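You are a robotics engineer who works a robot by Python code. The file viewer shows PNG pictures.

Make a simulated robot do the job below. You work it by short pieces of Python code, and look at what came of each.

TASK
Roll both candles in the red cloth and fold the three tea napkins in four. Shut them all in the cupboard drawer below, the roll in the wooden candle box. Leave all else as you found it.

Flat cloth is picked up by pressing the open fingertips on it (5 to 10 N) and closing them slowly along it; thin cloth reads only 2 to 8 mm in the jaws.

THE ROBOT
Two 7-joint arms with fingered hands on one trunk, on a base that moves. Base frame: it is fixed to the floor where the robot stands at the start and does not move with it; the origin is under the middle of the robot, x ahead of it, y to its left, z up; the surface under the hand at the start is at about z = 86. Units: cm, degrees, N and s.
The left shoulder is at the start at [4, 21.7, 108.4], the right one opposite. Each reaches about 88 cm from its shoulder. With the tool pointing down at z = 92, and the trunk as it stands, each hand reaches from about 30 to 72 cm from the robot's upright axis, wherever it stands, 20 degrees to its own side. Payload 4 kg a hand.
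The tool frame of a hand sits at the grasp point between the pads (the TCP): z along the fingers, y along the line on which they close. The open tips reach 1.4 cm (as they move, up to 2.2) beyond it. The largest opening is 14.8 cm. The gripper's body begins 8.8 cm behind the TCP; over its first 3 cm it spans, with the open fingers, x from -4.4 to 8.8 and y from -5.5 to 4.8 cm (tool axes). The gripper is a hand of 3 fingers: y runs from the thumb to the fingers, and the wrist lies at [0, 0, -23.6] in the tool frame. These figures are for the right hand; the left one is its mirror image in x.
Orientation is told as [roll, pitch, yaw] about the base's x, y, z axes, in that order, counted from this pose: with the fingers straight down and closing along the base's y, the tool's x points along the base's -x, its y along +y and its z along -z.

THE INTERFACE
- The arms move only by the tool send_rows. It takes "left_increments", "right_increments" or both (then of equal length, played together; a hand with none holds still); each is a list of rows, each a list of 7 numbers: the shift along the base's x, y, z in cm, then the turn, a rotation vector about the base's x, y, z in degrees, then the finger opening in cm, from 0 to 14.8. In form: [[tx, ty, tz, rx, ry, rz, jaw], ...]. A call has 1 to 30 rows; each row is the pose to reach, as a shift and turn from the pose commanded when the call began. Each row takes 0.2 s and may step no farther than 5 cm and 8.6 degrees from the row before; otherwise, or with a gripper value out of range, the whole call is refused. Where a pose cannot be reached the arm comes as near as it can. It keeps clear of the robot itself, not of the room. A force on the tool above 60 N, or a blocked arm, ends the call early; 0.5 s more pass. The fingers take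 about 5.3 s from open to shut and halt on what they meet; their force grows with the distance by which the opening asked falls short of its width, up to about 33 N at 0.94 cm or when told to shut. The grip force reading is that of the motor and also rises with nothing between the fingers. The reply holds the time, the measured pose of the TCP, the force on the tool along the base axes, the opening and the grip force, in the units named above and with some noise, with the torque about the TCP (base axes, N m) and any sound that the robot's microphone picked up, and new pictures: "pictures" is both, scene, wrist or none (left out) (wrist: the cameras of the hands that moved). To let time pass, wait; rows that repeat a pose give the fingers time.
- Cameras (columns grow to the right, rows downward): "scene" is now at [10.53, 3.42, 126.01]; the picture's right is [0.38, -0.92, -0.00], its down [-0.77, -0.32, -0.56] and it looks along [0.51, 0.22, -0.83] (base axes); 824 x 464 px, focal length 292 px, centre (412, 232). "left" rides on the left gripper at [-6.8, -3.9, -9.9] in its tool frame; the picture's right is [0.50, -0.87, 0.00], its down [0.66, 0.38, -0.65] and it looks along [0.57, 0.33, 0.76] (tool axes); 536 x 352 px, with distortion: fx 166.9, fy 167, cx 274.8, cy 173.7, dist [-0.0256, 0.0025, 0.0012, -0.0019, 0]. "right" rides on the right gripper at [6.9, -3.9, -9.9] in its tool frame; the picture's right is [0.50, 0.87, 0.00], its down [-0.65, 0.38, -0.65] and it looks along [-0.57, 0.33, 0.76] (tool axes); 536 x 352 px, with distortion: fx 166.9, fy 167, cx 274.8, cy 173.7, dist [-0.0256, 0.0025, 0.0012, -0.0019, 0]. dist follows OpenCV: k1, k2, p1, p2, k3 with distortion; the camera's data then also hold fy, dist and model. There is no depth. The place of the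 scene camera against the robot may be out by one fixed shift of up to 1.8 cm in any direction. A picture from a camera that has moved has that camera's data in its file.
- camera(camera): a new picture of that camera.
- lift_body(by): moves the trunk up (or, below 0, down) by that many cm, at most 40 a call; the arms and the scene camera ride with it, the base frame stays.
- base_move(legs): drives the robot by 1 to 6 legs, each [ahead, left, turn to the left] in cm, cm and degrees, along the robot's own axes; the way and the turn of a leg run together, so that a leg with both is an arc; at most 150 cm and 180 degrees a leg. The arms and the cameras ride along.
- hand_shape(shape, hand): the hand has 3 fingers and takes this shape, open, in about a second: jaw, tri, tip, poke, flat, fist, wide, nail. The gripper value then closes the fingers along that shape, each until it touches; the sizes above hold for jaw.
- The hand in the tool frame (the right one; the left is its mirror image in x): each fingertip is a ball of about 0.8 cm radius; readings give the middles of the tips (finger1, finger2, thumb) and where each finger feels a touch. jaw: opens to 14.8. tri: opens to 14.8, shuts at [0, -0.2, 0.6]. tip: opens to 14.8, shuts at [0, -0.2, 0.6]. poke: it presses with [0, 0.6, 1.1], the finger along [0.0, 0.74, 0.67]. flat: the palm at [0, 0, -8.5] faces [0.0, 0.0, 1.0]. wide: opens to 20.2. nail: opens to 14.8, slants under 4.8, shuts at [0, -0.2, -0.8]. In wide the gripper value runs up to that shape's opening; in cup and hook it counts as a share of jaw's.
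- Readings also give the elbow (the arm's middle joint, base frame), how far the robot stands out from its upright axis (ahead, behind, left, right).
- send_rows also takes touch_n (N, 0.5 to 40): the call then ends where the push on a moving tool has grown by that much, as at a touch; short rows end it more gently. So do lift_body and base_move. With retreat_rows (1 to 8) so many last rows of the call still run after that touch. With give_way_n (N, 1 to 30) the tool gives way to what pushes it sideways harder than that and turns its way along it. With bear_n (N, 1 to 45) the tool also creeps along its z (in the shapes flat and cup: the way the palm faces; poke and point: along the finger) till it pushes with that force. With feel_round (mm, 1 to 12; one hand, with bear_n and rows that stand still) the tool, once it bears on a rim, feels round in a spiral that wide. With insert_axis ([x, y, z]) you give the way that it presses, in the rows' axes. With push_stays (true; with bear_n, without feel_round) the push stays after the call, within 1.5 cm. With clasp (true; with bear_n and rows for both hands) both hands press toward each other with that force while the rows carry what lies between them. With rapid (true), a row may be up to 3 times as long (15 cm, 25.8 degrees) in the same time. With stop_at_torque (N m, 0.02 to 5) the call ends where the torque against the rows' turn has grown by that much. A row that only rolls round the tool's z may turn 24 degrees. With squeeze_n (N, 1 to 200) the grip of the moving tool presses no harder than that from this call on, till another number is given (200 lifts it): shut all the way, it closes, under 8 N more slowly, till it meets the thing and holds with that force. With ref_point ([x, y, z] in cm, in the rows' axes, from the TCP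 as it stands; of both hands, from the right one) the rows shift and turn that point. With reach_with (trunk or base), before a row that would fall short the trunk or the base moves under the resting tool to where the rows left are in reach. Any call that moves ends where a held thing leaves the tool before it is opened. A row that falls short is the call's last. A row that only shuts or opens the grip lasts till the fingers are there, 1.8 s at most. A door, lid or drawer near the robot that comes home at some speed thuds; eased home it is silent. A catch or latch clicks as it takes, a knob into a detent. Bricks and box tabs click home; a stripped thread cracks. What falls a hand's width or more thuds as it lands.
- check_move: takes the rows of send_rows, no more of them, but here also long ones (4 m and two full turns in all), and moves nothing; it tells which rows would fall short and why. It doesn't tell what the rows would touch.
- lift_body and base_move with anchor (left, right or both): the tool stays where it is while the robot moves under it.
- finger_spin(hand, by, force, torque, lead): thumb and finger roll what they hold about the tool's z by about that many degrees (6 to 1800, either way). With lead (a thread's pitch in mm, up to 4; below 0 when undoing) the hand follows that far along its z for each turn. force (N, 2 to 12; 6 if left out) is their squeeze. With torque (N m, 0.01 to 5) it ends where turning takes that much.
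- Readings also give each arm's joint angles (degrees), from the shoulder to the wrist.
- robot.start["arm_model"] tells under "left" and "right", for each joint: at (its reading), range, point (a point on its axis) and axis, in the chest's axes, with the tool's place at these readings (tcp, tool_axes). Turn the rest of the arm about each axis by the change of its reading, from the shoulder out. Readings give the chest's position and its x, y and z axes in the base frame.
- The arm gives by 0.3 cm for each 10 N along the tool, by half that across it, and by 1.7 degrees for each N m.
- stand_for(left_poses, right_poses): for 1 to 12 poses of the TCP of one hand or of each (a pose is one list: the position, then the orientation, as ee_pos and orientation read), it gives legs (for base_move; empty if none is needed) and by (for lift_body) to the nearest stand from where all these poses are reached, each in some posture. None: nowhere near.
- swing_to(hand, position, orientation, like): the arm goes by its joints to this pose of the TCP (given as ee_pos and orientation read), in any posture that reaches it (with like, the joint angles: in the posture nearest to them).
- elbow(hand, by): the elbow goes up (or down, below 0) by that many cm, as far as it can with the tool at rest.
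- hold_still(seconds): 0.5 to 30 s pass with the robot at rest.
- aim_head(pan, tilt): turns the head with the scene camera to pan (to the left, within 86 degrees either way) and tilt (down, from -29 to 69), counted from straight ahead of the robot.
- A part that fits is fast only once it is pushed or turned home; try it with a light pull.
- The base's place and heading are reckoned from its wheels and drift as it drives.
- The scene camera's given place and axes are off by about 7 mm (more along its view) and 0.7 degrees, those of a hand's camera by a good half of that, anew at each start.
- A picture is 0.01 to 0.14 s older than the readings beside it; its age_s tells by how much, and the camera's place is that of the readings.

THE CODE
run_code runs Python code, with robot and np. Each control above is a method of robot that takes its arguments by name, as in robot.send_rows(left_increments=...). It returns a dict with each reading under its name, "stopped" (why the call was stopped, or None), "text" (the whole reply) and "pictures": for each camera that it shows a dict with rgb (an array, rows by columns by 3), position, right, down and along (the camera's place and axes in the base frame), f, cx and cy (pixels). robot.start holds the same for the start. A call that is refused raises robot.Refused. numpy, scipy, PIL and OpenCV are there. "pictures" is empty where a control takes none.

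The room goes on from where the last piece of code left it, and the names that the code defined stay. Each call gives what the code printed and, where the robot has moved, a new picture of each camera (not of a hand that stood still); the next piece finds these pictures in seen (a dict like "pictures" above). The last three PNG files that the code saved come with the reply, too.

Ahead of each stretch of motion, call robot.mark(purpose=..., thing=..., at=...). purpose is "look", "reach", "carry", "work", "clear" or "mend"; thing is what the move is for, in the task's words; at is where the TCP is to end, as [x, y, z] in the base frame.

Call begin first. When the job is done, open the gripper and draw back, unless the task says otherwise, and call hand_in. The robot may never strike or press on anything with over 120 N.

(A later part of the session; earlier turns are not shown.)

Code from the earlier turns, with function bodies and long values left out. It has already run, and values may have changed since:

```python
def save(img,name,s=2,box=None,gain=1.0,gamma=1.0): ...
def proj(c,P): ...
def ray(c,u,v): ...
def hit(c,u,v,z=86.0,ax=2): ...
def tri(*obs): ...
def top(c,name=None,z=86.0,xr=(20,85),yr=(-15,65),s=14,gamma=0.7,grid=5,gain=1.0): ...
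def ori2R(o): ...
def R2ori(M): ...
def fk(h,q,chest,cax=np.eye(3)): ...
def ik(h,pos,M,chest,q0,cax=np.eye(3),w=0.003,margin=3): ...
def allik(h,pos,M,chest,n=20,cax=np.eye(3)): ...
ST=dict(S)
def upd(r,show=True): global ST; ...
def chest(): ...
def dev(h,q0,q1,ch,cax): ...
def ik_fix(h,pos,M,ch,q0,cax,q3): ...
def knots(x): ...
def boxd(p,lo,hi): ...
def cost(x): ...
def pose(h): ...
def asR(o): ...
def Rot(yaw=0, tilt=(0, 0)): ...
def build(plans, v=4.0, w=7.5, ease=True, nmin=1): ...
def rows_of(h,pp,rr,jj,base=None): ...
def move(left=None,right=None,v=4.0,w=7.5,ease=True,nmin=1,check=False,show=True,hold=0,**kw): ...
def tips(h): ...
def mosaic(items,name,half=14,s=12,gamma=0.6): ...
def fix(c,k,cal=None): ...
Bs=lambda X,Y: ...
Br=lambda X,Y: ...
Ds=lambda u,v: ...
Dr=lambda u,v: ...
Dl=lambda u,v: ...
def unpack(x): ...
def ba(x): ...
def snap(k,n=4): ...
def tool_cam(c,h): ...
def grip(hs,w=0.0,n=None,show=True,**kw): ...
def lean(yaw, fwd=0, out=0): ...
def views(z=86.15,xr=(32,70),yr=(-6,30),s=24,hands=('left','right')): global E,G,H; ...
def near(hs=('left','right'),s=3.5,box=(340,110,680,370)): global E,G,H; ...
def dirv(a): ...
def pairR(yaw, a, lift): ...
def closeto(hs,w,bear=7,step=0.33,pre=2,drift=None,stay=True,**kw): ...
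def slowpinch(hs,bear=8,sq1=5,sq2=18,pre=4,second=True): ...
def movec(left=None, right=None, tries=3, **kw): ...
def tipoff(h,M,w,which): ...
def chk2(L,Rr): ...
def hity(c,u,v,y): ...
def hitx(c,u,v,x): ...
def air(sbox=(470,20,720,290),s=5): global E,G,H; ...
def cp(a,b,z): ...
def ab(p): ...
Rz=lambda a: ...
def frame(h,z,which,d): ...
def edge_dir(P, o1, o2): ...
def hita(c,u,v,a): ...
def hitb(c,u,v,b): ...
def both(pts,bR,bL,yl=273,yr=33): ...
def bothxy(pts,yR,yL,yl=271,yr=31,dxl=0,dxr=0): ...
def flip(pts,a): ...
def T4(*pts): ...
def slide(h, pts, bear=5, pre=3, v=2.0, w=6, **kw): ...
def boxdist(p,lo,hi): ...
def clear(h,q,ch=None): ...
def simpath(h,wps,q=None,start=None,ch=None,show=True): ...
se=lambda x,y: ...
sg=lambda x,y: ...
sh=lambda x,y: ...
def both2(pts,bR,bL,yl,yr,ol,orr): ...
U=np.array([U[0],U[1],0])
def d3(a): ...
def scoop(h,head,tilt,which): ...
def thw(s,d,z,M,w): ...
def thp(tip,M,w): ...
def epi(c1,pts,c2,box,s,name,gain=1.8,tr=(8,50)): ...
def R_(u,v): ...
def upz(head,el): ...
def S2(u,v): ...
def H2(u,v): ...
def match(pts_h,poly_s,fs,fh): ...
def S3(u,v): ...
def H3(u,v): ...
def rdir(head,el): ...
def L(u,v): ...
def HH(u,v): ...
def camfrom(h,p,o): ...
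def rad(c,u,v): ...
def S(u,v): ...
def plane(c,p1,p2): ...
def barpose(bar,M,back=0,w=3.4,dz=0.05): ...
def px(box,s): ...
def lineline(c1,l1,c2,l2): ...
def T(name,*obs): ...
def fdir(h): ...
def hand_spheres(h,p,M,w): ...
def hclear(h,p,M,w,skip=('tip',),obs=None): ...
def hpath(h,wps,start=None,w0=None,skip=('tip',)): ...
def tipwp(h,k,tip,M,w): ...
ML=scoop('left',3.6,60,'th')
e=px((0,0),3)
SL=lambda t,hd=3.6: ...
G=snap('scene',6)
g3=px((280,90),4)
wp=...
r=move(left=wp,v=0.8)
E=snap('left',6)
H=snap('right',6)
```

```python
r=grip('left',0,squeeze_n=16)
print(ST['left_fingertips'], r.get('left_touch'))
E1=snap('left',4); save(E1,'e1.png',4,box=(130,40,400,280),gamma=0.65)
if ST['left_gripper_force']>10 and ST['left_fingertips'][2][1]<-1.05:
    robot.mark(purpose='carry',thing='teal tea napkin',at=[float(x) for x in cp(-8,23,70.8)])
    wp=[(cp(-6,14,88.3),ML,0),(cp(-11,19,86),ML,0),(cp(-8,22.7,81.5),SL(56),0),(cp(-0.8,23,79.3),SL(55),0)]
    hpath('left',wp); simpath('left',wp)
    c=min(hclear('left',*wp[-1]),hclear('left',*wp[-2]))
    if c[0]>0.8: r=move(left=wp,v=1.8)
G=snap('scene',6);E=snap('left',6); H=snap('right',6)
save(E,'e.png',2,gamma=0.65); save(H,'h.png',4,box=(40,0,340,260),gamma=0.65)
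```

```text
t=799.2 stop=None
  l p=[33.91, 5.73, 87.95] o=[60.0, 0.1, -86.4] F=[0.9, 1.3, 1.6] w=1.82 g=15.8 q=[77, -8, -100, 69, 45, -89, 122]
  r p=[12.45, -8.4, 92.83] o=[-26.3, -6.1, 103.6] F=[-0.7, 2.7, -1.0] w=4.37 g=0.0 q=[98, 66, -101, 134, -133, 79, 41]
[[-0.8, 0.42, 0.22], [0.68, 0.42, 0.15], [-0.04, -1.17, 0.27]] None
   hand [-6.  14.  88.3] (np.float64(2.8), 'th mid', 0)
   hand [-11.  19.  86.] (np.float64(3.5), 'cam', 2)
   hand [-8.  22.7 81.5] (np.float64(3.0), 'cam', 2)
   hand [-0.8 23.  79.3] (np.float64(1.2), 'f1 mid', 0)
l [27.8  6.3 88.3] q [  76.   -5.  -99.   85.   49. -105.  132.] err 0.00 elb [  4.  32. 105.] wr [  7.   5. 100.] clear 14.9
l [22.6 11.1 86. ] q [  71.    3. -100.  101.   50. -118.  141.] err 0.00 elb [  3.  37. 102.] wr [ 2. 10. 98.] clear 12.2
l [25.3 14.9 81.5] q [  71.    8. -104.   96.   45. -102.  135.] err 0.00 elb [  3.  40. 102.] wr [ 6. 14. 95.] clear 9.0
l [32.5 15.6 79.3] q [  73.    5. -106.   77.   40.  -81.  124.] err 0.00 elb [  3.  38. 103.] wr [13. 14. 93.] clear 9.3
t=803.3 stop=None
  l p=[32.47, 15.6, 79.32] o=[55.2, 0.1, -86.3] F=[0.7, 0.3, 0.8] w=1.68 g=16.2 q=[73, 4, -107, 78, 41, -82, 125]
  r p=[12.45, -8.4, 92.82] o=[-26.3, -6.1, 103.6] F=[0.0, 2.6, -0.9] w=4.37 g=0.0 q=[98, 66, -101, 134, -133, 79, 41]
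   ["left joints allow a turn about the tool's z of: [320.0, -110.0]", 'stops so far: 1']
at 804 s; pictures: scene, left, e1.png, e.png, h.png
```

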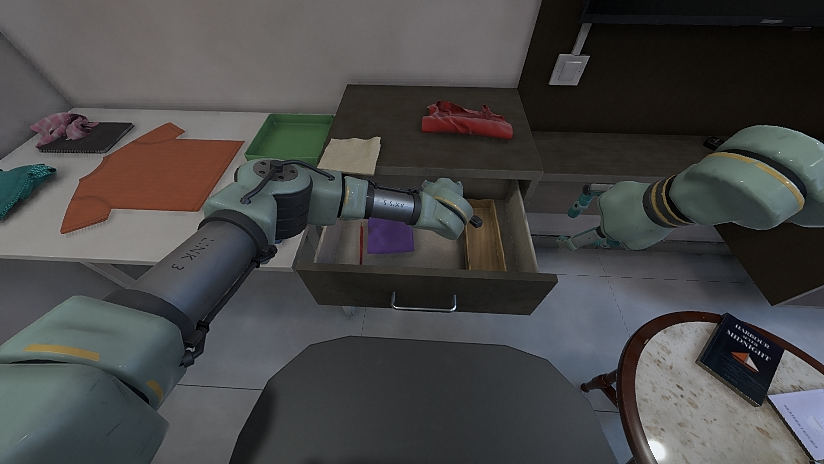

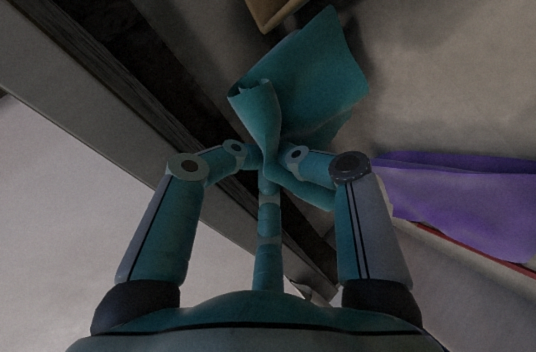

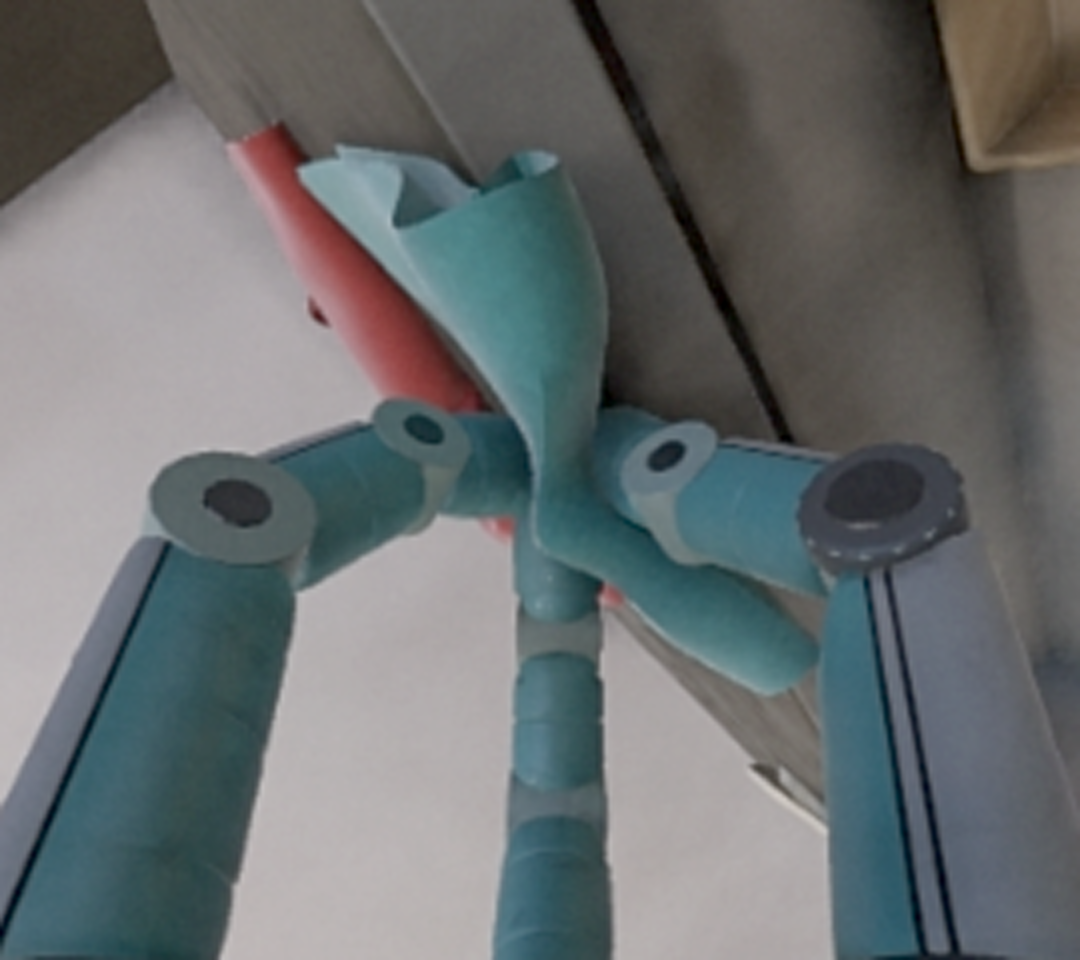

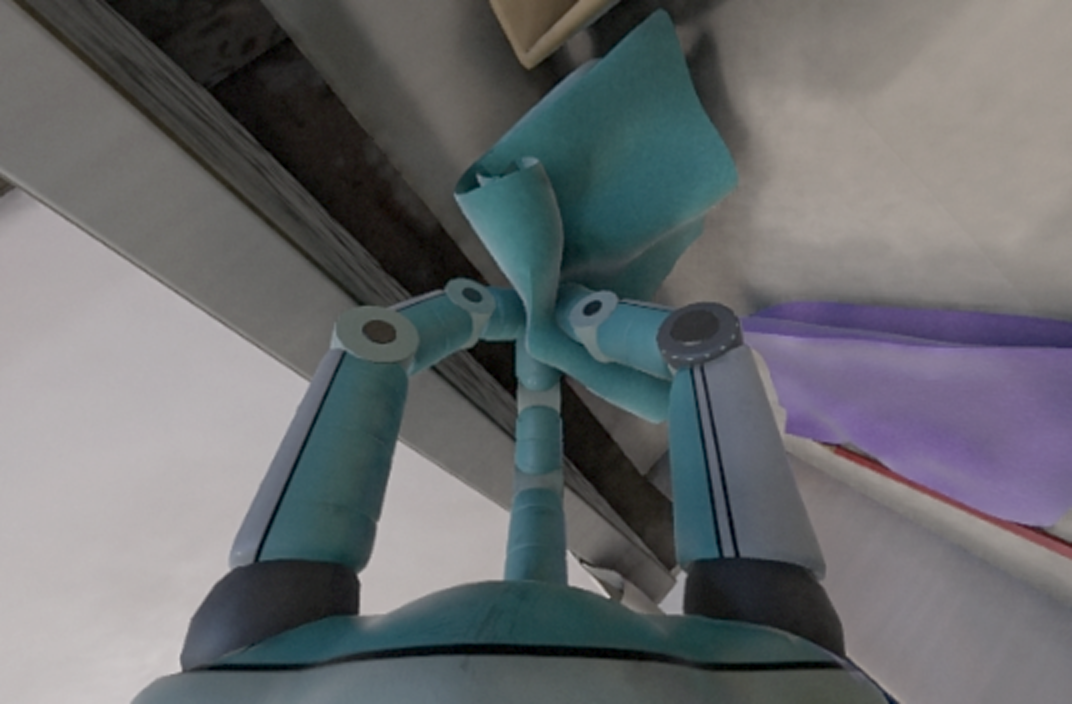

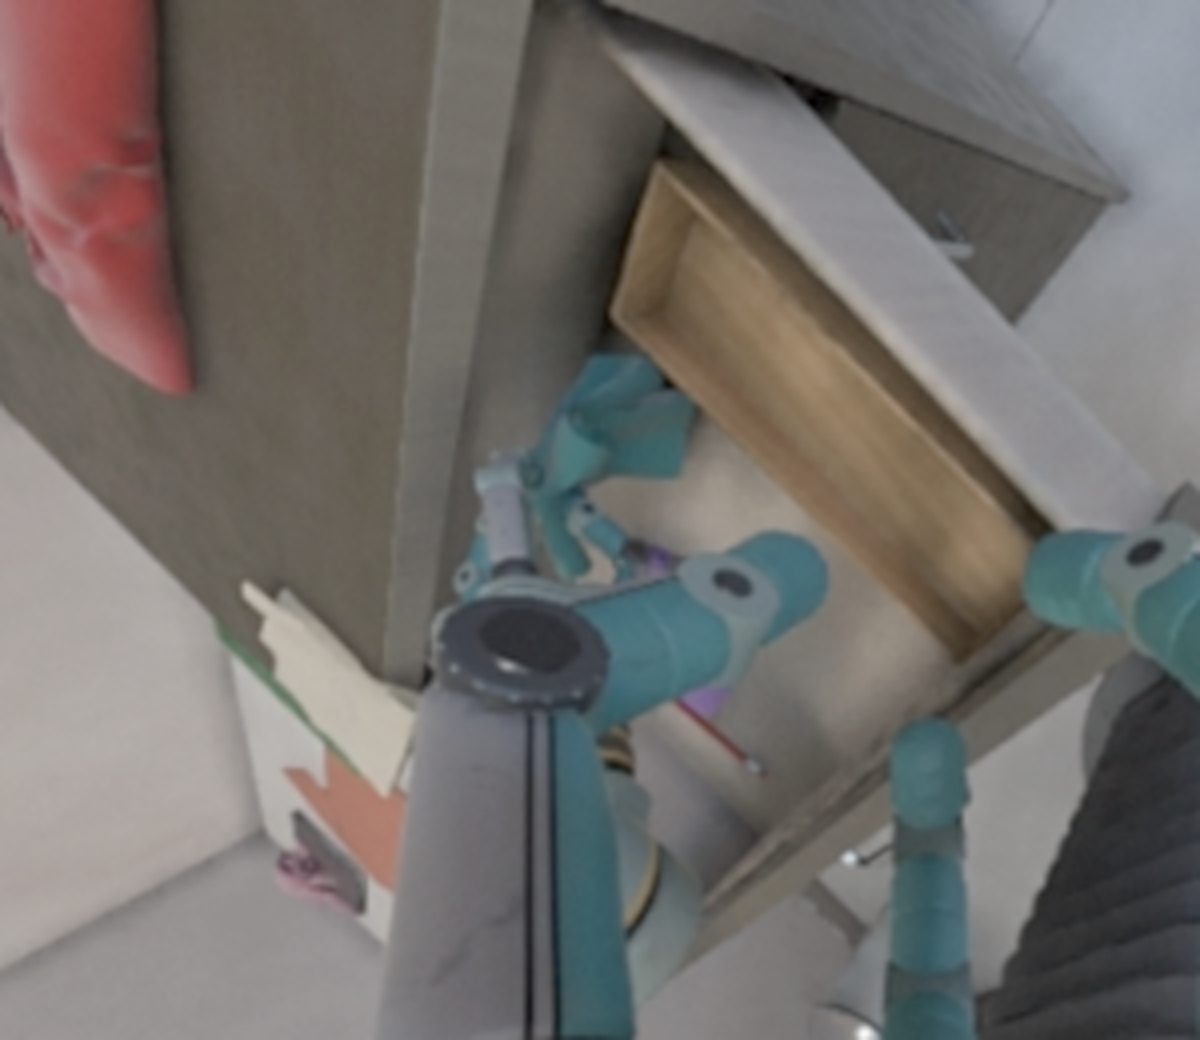

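```python
wp=[(cp(-1.6,23,77.8),SL(50),0),(cp(-4,23,75.5),SL(43),0),(cp(-6.8,23,73),SL(36),0),(cp(-9.2,23,70.7),SL(29),0)]
hpath('left',wp); simpath('left',wp)
r=move(left=wp,v=1.3,w=4)
G=snap('scene',6);E=snap('left',6); H=snap('right',6)
save(G,'g.png',4,box=(280,90,570,320),gamma=0.65);save(E,'e.png',2,gamma=0.55); save(H,'h.png',8,box=(150,60,290,200),gamma=0.65)
```

```text
hand [-1.6 23.  77.8] (np.float64(1.4), 'f1 mid', 0)
   hand [-4.  23.  75.5] (np.float64(2.2), 'f1 kn', 0)
   hand [-6.8 23.  73. ] (np.float64(3.6), 'th mid', 5)
   hand [-9.2 23.  70.7] (np.float64(1.7), 'th mid', 5)
l [31.7 15.6 77.8] q [  74.    4. -107.   76.   46.  -79.  121.] err 0.00 elb [  3.  38. 104.] wr [14. 14. 93.] clear 11.1
l [29.3 15.4 75.5] q [  73.    4. -107.   77.   52.  -78.  118.] err 0.00 elb [  3.  38. 103.] wr [13. 14. 93.] clear 10.4
l [26.5 15.3 73. ] q [  72.    5. -107.   78.   59.  -78.  116.] err 0.00 elb [  3.  38. 103.] wr [13. 14. 92.] clear 9.0
l [24.1 15.2 70.7] q [  71.    4. -106.   77.   65.  -77.  112.] err 0.00 elb [  3.  38. 102.] wr [13. 14. 91.] clear 8.0
t=806.6 stop=None
  l p=[24.1, 15.17, 70.72] o=[29.1, -0.1, -86.3] F=[0.8, -0.2, 1.3] w=1.68 g=15.6 q=[71, 4, -106, 78, 64, -78, 113]
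  r p=[12.45, -8.39, 92.83] o=[-26.3, -6.1, 103.6] F=[0.2, 2.5, -1.4] w=4.37 g=0.1 q=[98, 66, -101, 134, -133, 78, 41]
   ["left joints allow a turn about the tool's z of: [300.0, -100.0]", 'stops so far: 1']
at 807 s; pictures: scene, left, g.png, e.png, h.png
```

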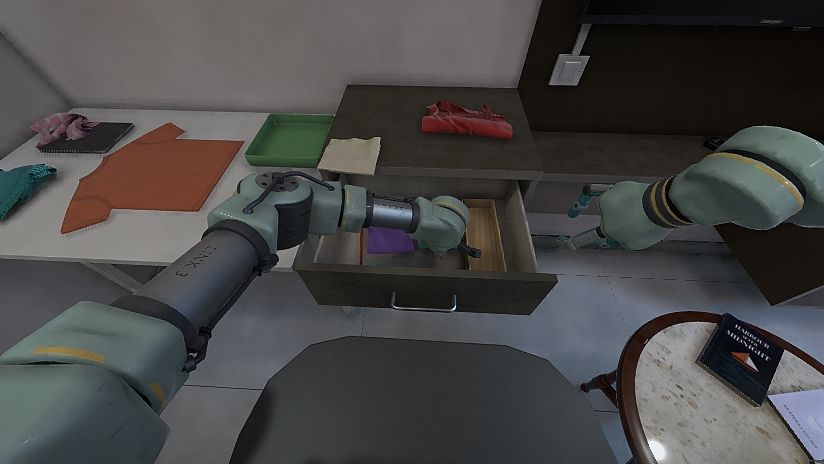

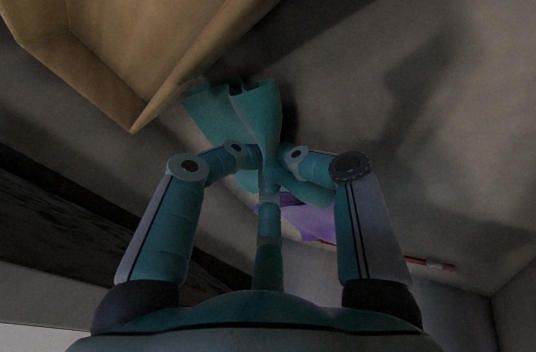

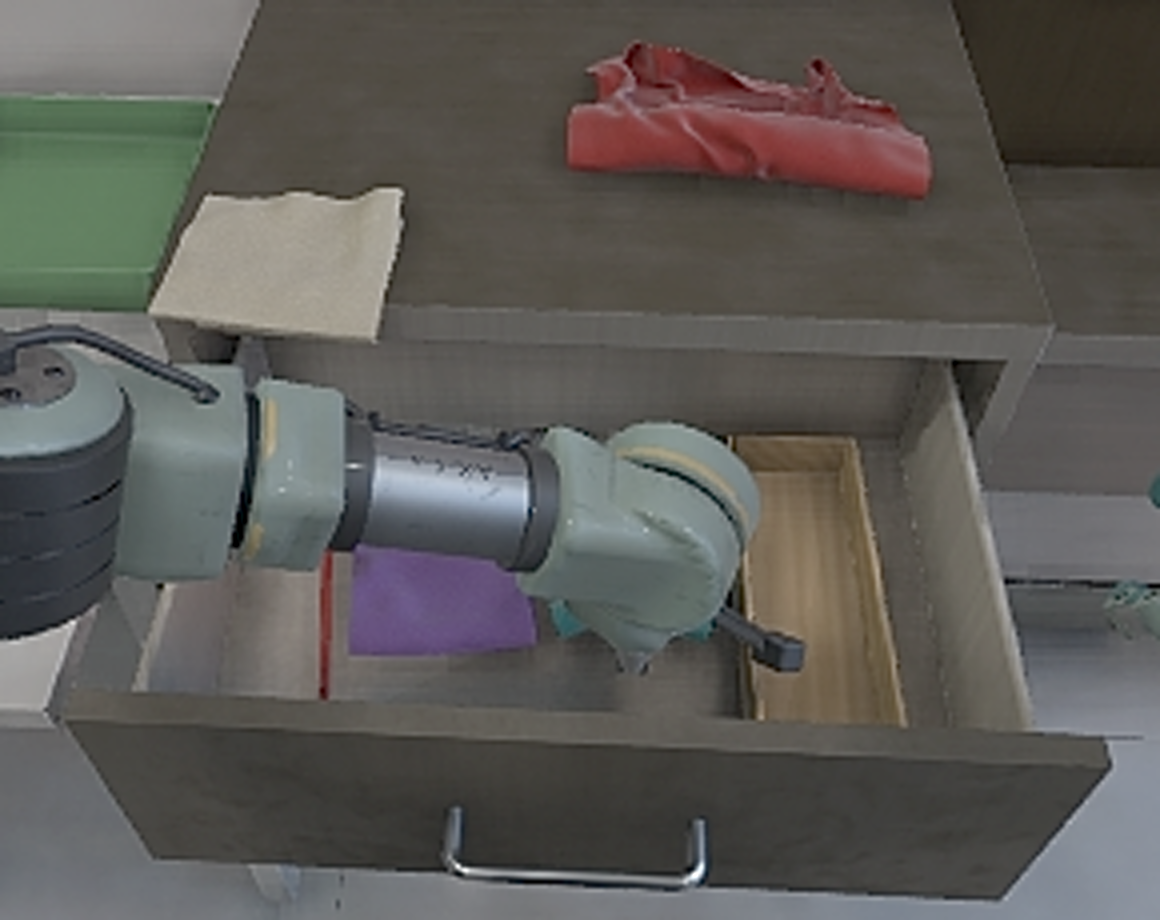

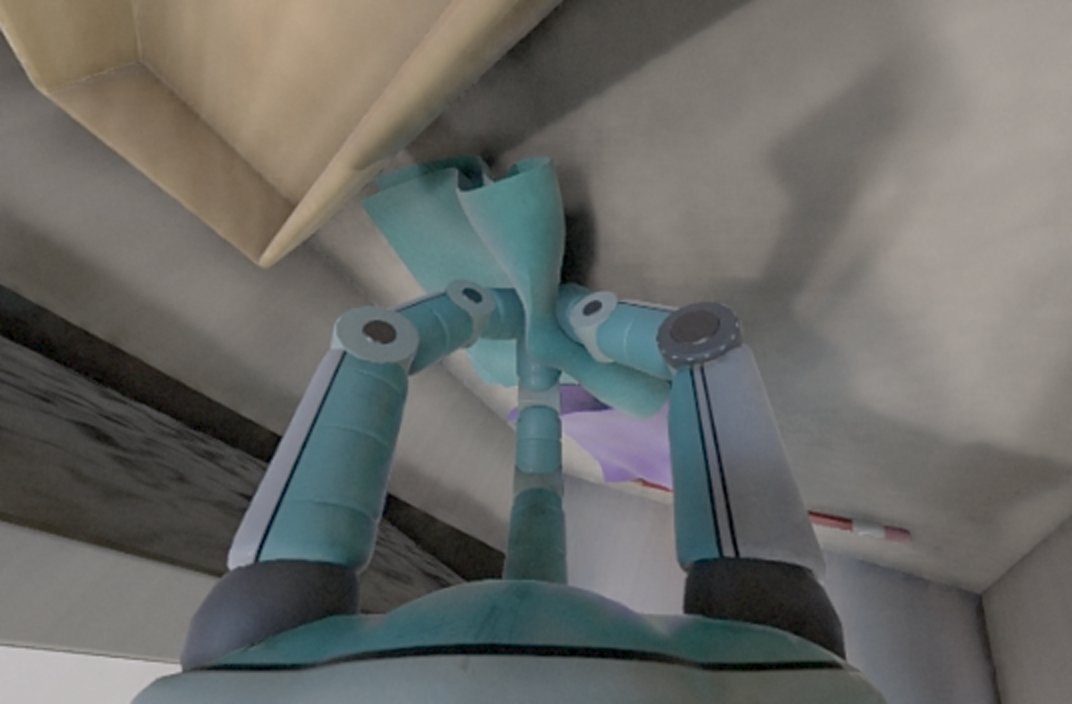

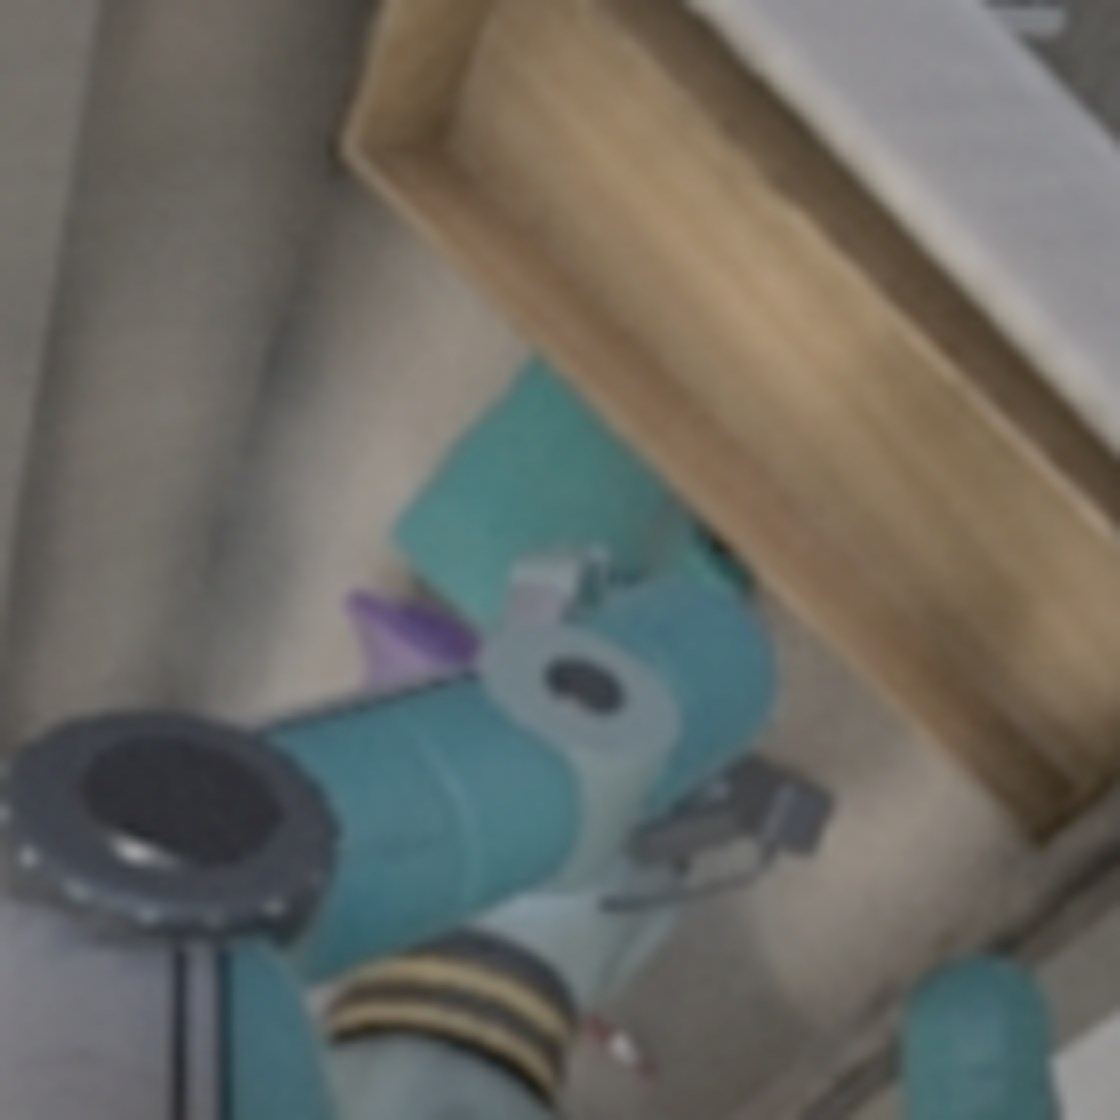

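```python
robot.mark(purpose='clear',thing='teal tea napkin',at=[float(x) for x in cp(-11,23,75)])
r=move(left=[(cp(-9.8,23,71.4),SL(28),5.2)],ease=False,show=False)
wp=[(cp(-11,23.2,75),SL(30),5.5),(cp(-10,32,82.5),SL(42),5.5),tipwp('left','th',cp(-6,46.4,83.6),ML,5.8)]
hpath('left',wp); simpath('left',wp)
robot.mark(purpose='reach',thing='beige tea napkin',at=[float(x) for x in wp[-1][0]])
r=move(left=wp,v=3)
G=snap('scene',6);E=snap('left',6); H=snap('right',6)
save(G,'g.png',6,box=(340,160,530,290),gamma=0.55);save(E,'e.png',3,gamma=0.65); save(H,'h.png',8,box=(150,60,290,200),gamma=0.65)
```

```text
hand [-11.   23.2  75. ] (np.float64(1.8), 'th mid', 5)
   hand [-10.   32.   82.5] (np.float64(2.7), 'cam', 2)
   hand [-4.67 46.41 87.1 ] (np.float64(4.8), 'th kn', 4)
l [22.3 15.2 75. ] q [  75.    7. -105.   87.   69.  -86.  119.] err 0.00 elb [  4.  40. 105.] wr [11. 15. 95.] clear 8.5
l [22.8 24.1 82.5] q [  81.   22. -106.  108.   60.  -93.  128.] err 0.00 elb [  2.  49. 108.] wr [  7.  23. 100.] clear 10.2
l [27.3 38.8 87.1] q [  81.   43. -109.  112.   30.  -78.  122.] err 0.00 elb [ -5.  61. 109.] wr [ 7. 37. 99.] clear 13.6
t=812.2 stop=None
  l p=[27.31, 38.83, 87.17] o=[59.9, 0.1, -86.6] F=[0.6, 1.7, 1.4] w=5.59 g=0.1 q=[82, 42, -110, 113, 30, -78, 123]
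  r p=[12.44, -8.34, 92.83] o=[-26.2, -6.0, 103.6] F=[0.0, 2.4, -0.3] w=4.37 g=0.0 q=[98, 66, -101, 134, -133, 78, 41]
   ["left joints allow a turn about the tool's z of: [320.0, -140.0]", 'stops so far: 1']
at 812 s; pictures: scene, left, g.png, e.png, h.png
```

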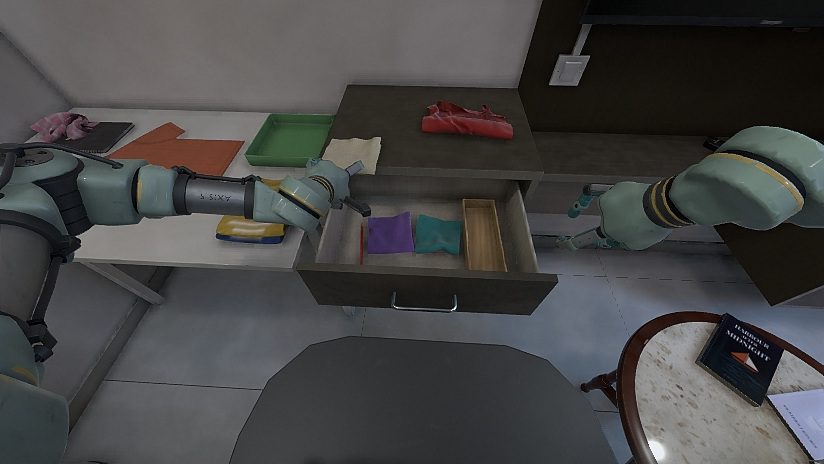

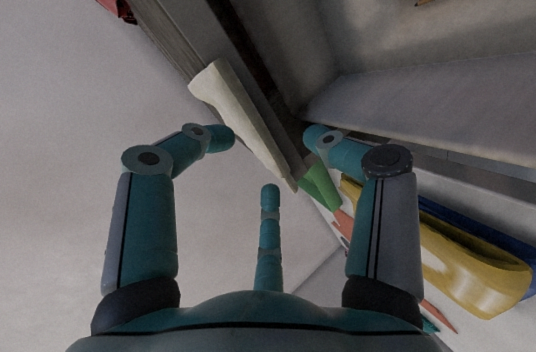

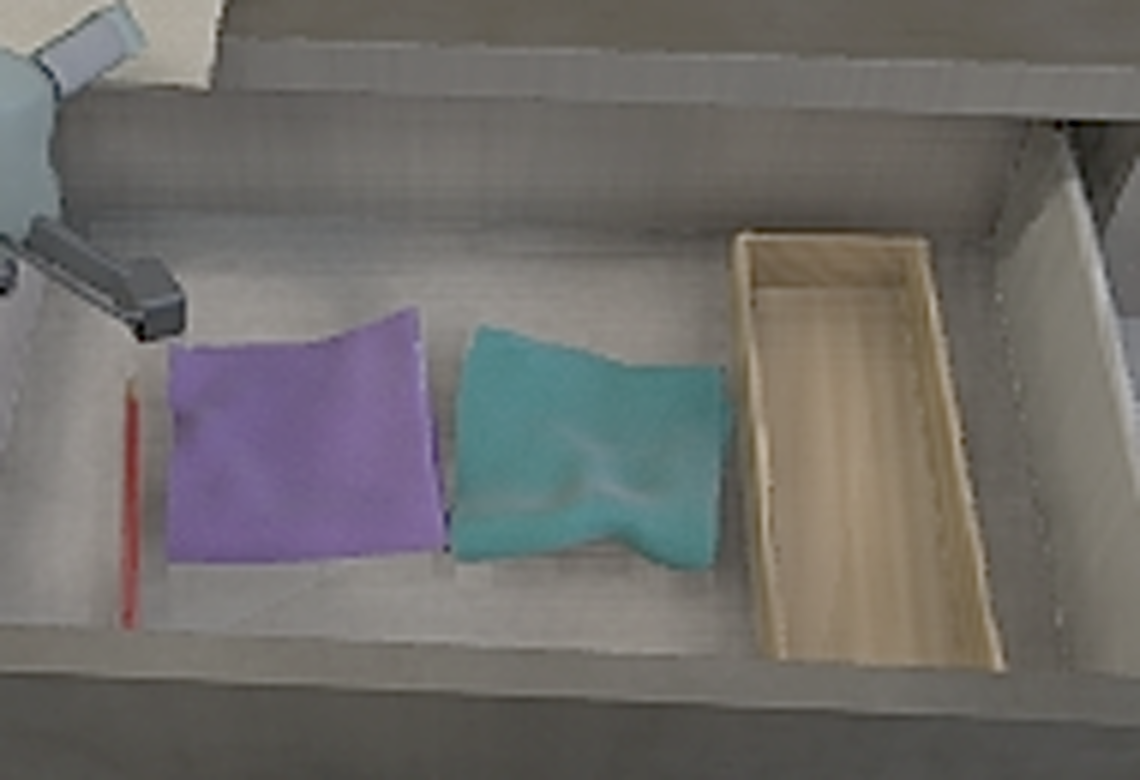

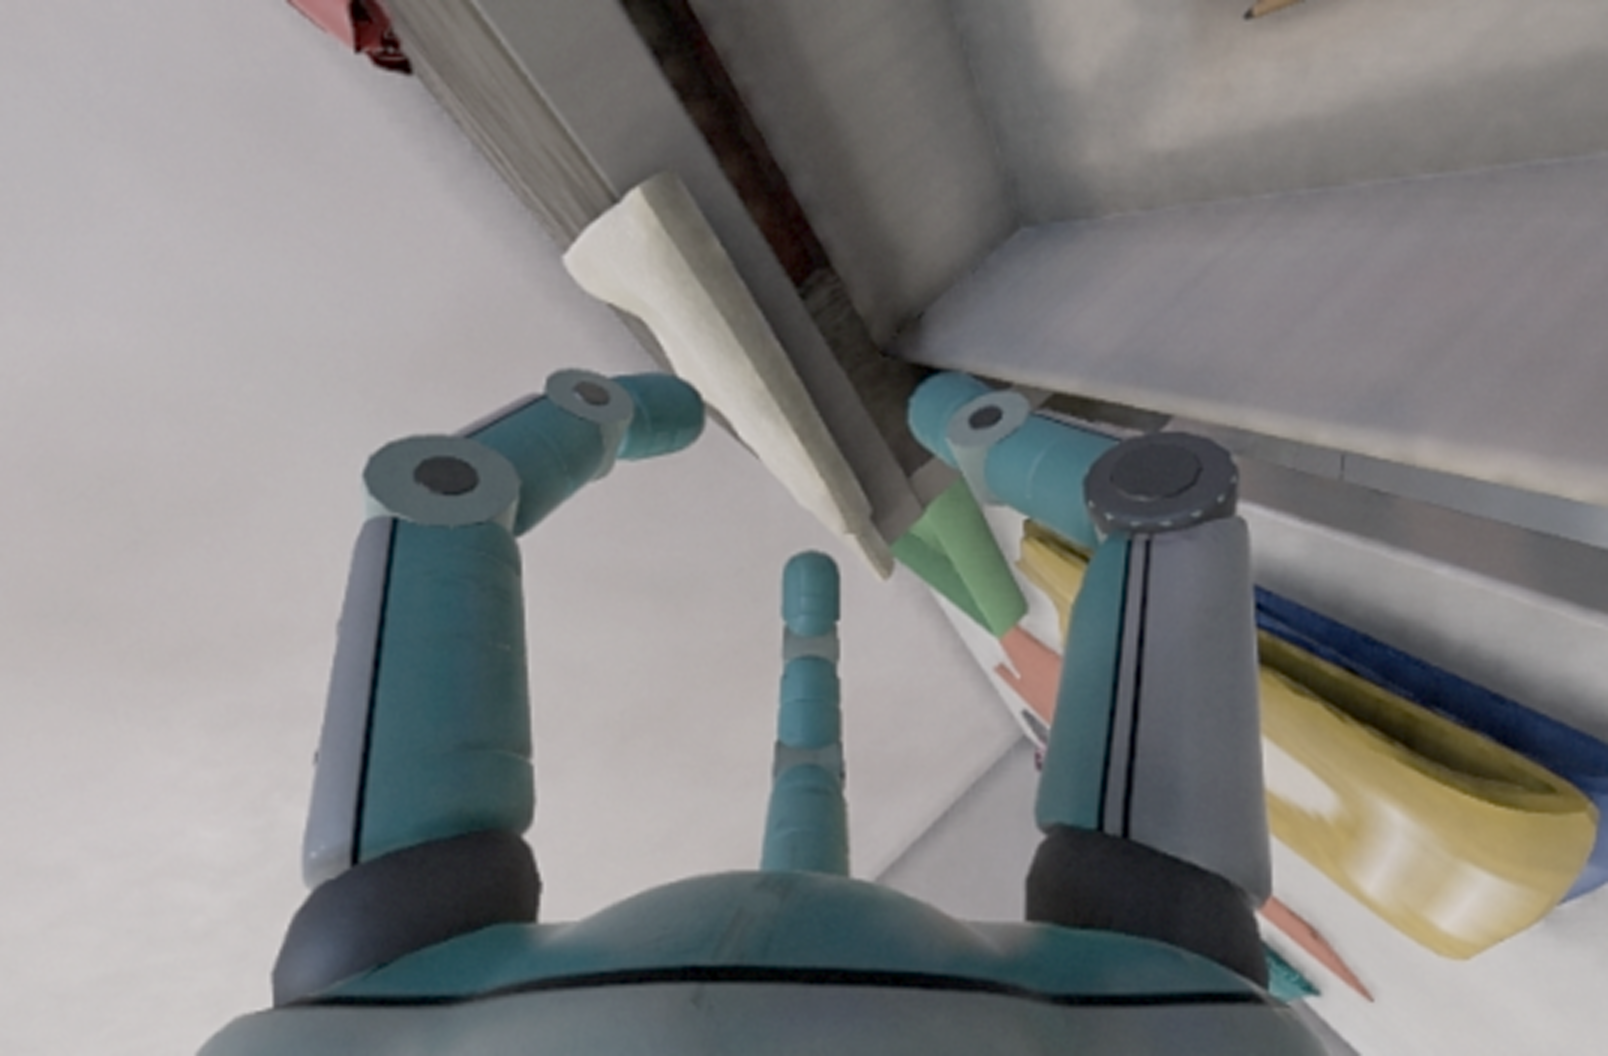

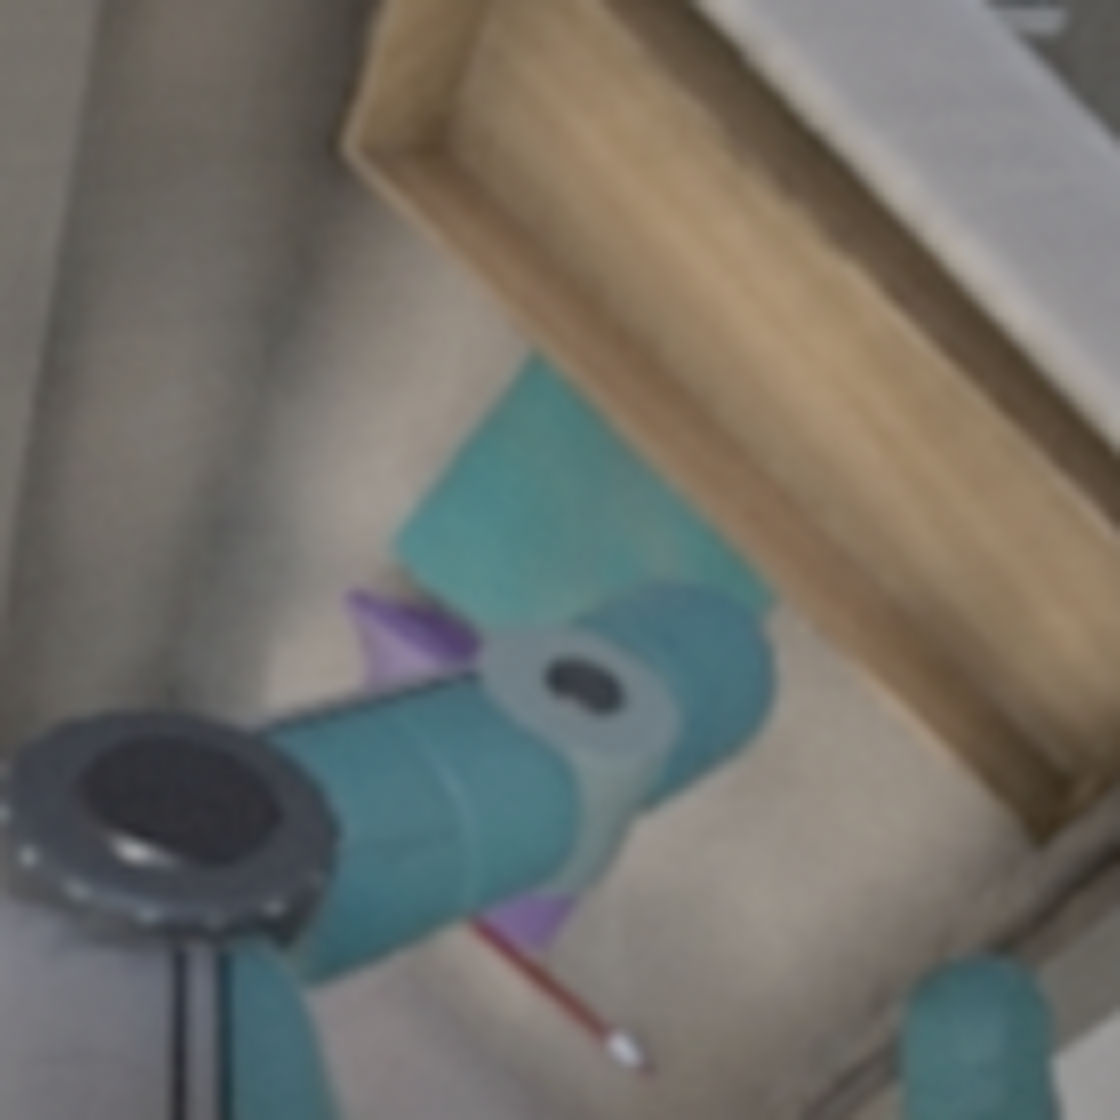

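```python
wp=[tipwp('left','th',cp(-0.62,46.2,83.7),ML,5.9),tipwp('left','th',cp(-0.62,46.2,85.1),ML,4.0),tipwp('left','th',cp(-0.55,46.2,86.4),ML,2.4)]
robot.mark(purpose='reach',thing='beige tea napkin',at=[float(x) for x in wp[-1][0]])
r=move(left=wp,v=0.9)
r=grip('left',0,squeeze_n=16)
print(ST['left_fingertips'], r.get('left_touch'))
E1=snap('left',4); save(E1,'e1.png',4,box=(130,40,400,280),gamma=0.65)
if ST['left_gripper_force']>10 and ST['left_fingertips'][2][1]<-1.05:
    robot.mark(purpose='carry',thing='beige tea napkin',at=[float(x) for x in cp(-9.5,35.3,71.6)])
    wp=[(cp(-6,45.5,88.4),ML,0),(cp(-11.5,41,86.5),ML,0),(cp(-9,36,83.5),SL(56),0),(cp(-4,35.3,81.8),SL(54),0)]
    hpath('left',wp); simpath('left',wp)
    r=move(left=wp,v=1.8)
G=snap('scene',6);E=snap('left',6); H=snap('right',6)
save(E,'e.png',2,gamma=0.6); save(G,'g.png',6,box=(340,160,530,290),gamma=0.55)
```

```text
t=815.9 stop=None
  l p=[31.95, 38.76, 88.42] o=[59.9, 0.1, -86.6] F=[-0.9, 1.2, 1.0] w=2.64 g=4.7 q=[84, 39, -109, 103, 32, -70, 118]
  r p=[12.43, -8.34, 92.84] o=[-26.3, -6.0, 103.7] F=[-0.1, 2.6, -0.2] w=4.37 g=0.1 q=[98, 66, -101, 134, -133, 78, 41]
   ["left joints allow a turn about the tool's z of: [320.0, -160.0]", 'stops so far: 1']
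t=818.1 stop=None
  l p=[31.84, 38.76, 88.29] o=[59.6, 0.0, -86.6] F=[-3.4, 1.1, 0.5] w=0.65 g=4.5 q=[84, 39, -109, 103, 32, -70, 118]
  r p=[12.43, -8.34, 92.85] o=[-26.3, -6.0, 103.6] F=[-0.3, 2.6, -0.4] w=4.37 g=0.1 q=[98, 66, -101, 134, -133, 78, 41]
   ['left_touch: [-, -, [0.3, -2.09, 1.4]]']
[[-0.6, 0.03, 0.7], [0.37, -0.09, 0.73], [-0.1, -1.91, 0.48]] [None, None, [0.3, -2.09, 1.4]]
at 818 s; pictures: scene, left, e1.png, e.png, g.png
```

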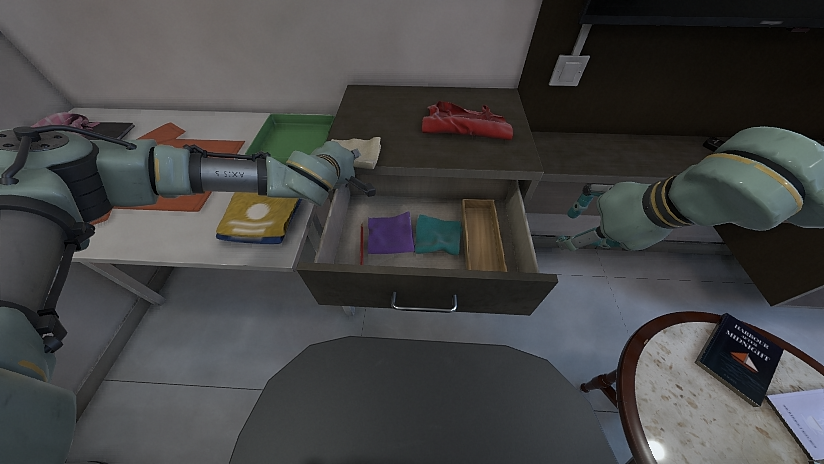

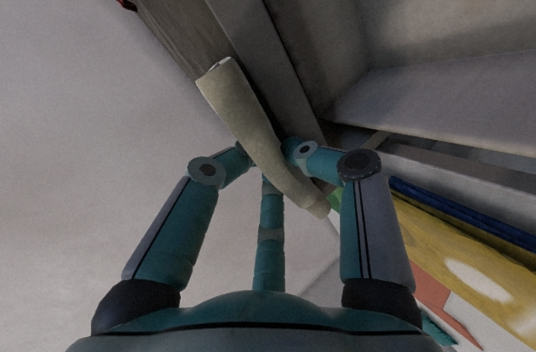

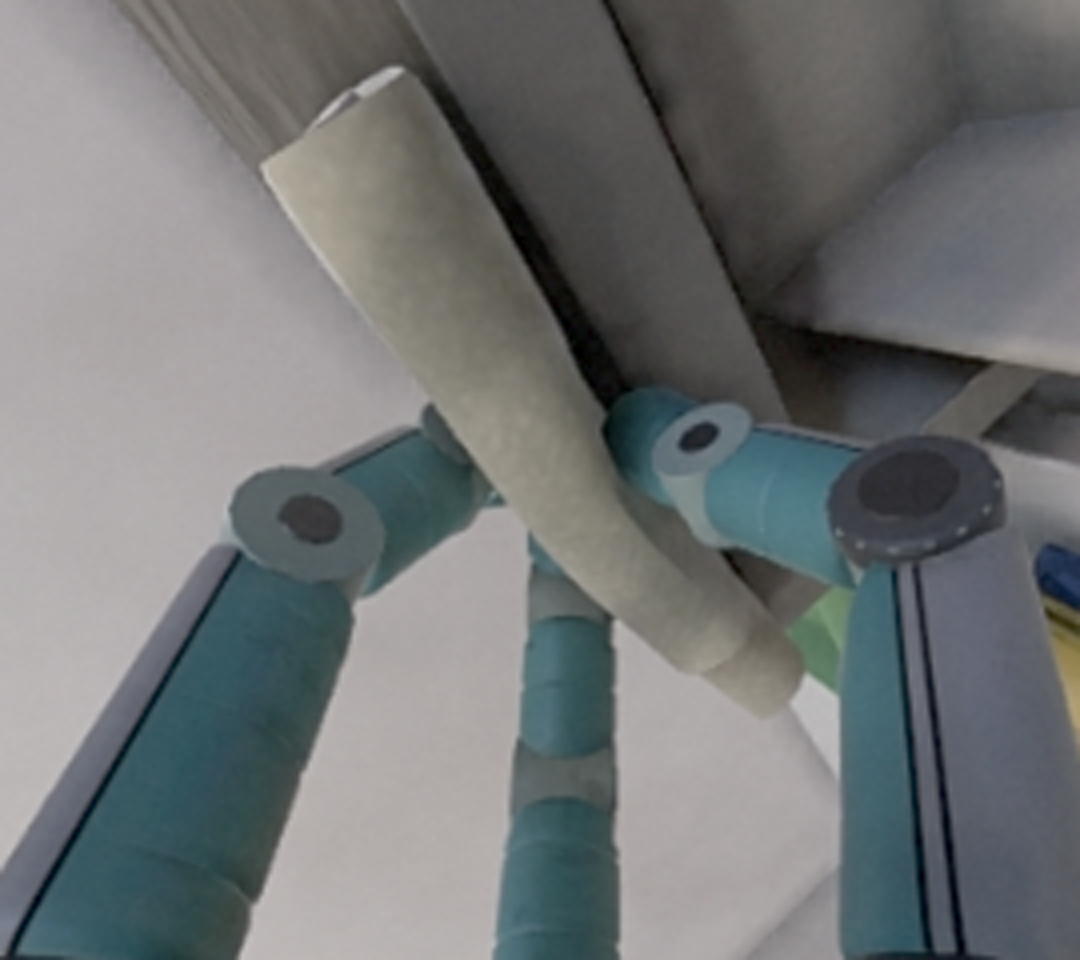

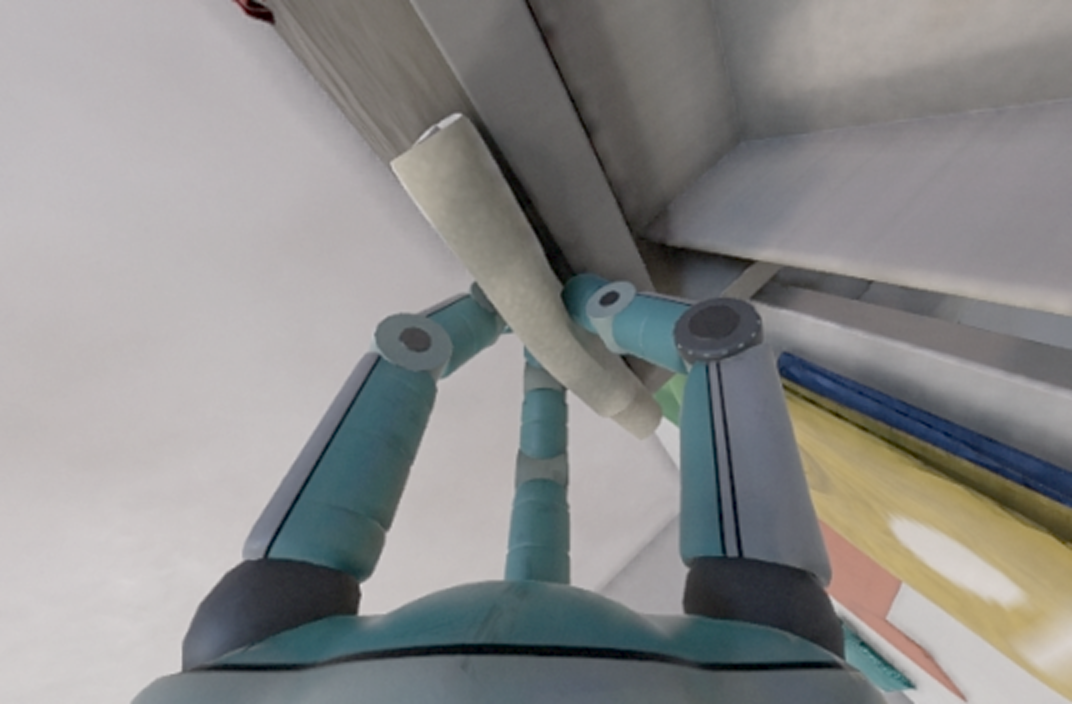

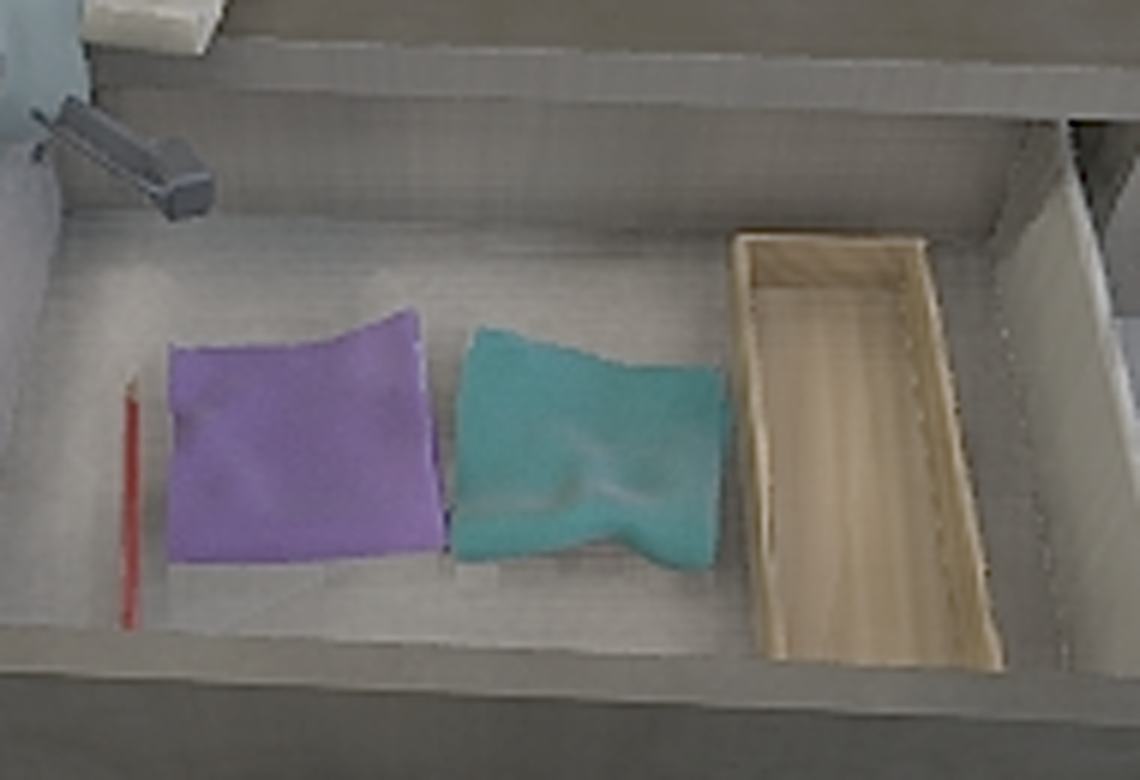

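```python
p,M=pose('left')
robot.mark(purpose='carry',thing='beige tea napkin',at=[float(x) for x in cp(-9.5,35.3,71.6)])
r=move(left=[(p+np.array([0,0,0.7])-0.15*U,ML,0)],ease=False,nmin=2,hold=4)
print(ST['left_fingertips'], r.get('left_touch'))
E1=snap('left',4); save(E1,'e1.png',4,box=(130,40,400,280),gamma=0.65)
if ST['left_gripper_force']>10 and ST['left_fingertips'][2][1]<-1.05:
    wp=[(cp(-6,45.5,88.6),ML,0),(cp(-11.5,41,86.5),ML,0),(cp(-9,36,83.5),SL(56),0),(cp(-4,35.3,81.8),SL(54),0)]
    hpath('left',wp); simpath('left',wp)
    r=move(left=wp,v=1.8)
G=snap('scene',6);E=snap('left',6); H=snap('right',6)
save(E,'e.png',2,gamma=0.6); save(G,'g.png',6,box=(340,160,530,290),gamma=0.55)
```

```text
t=820.1 stop=None
  l p=[31.86, 38.8, 89.14] o=[60.3, 0.1, -86.2] F=[0.3, 1.6, 1.8] w=0.53 g=15.8 q=[85, 39, -109, 104, 33, -71, 118]
  r p=[12.44, -8.35, 92.84] o=[-26.3, -6.0, 103.6] F=[-0.4, 2.6, -0.1] w=4.37 g=0.0 q=[98, 66, -101, 134, -133, 78, 41]
   ["left joints allow a turn about the tool's z of: [320.0, -160.0]", 'stops so far: 1']
[[-0.63, -0.1, 0.65], [0.37, -0.09, 0.73], [-0.04, -1.62, 0.52]] None
   hand [-6.  45.5 88.6] (np.float64(3.1), 'th mid', 0)
   hand [-11.5  41.   86.5] (np.float64(3.8), 'cam', 2)
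   hand [-9.  36.  83.5] (np.float64(3.4), 'cam', 2)
   hand [-4.  35.3 81.8] (np.float64(3.7), 'f1 mid', 0)
l [26.1 37.8 88.6] q [  83.   43. -109.  116.   33.  -82.  124.] err 0.00 elb [ -5.  61. 110.] wr [  6.  37. 100.] clear 15.2
l [20.8 33.  86.5] q [  76.   38. -108.  124.   36. -101.  135.] err 0.00 elb [ -3.  58. 107.] wr [ 0. 32. 98.] clear 12.7
l [23.6 28.1 83.5] q [  75.   28. -107.  113.   40.  -97.  133.] err 0.00 elb [ -0.  53. 105.] wr [ 4. 27. 97.] clear 10.9
l [28.6 27.7 81.8] q [  76.   25. -107.  100.   40.  -84.  125.] err 0.00 elb [  1.  51. 106.] wr [10. 27. 96.] clear 10.9
t=823.9 stop=None
  l p=[28.59, 27.67, 81.79] o=[54.3, -0.2, -86.1] F=[0.0, 1.1, 1.1] w=0.5 g=15.6 q=[76, 24, -107, 101, 39, -85, 127]
  r p=[12.44, -8.39, 92.83] o=[-26.3, -6.1, 103.6] F=[-0.2, 2.4, -0.3] w=4.37 g=0.0 q=[98, 66, -101, 134, -133, 78, 41]
   ["left joints allow a turn about the tool's z of: [330.0, -120.0]", 'stops so far: 1']
at 824 s; pictures: scene, left, e1.png, e.png, g.png
```

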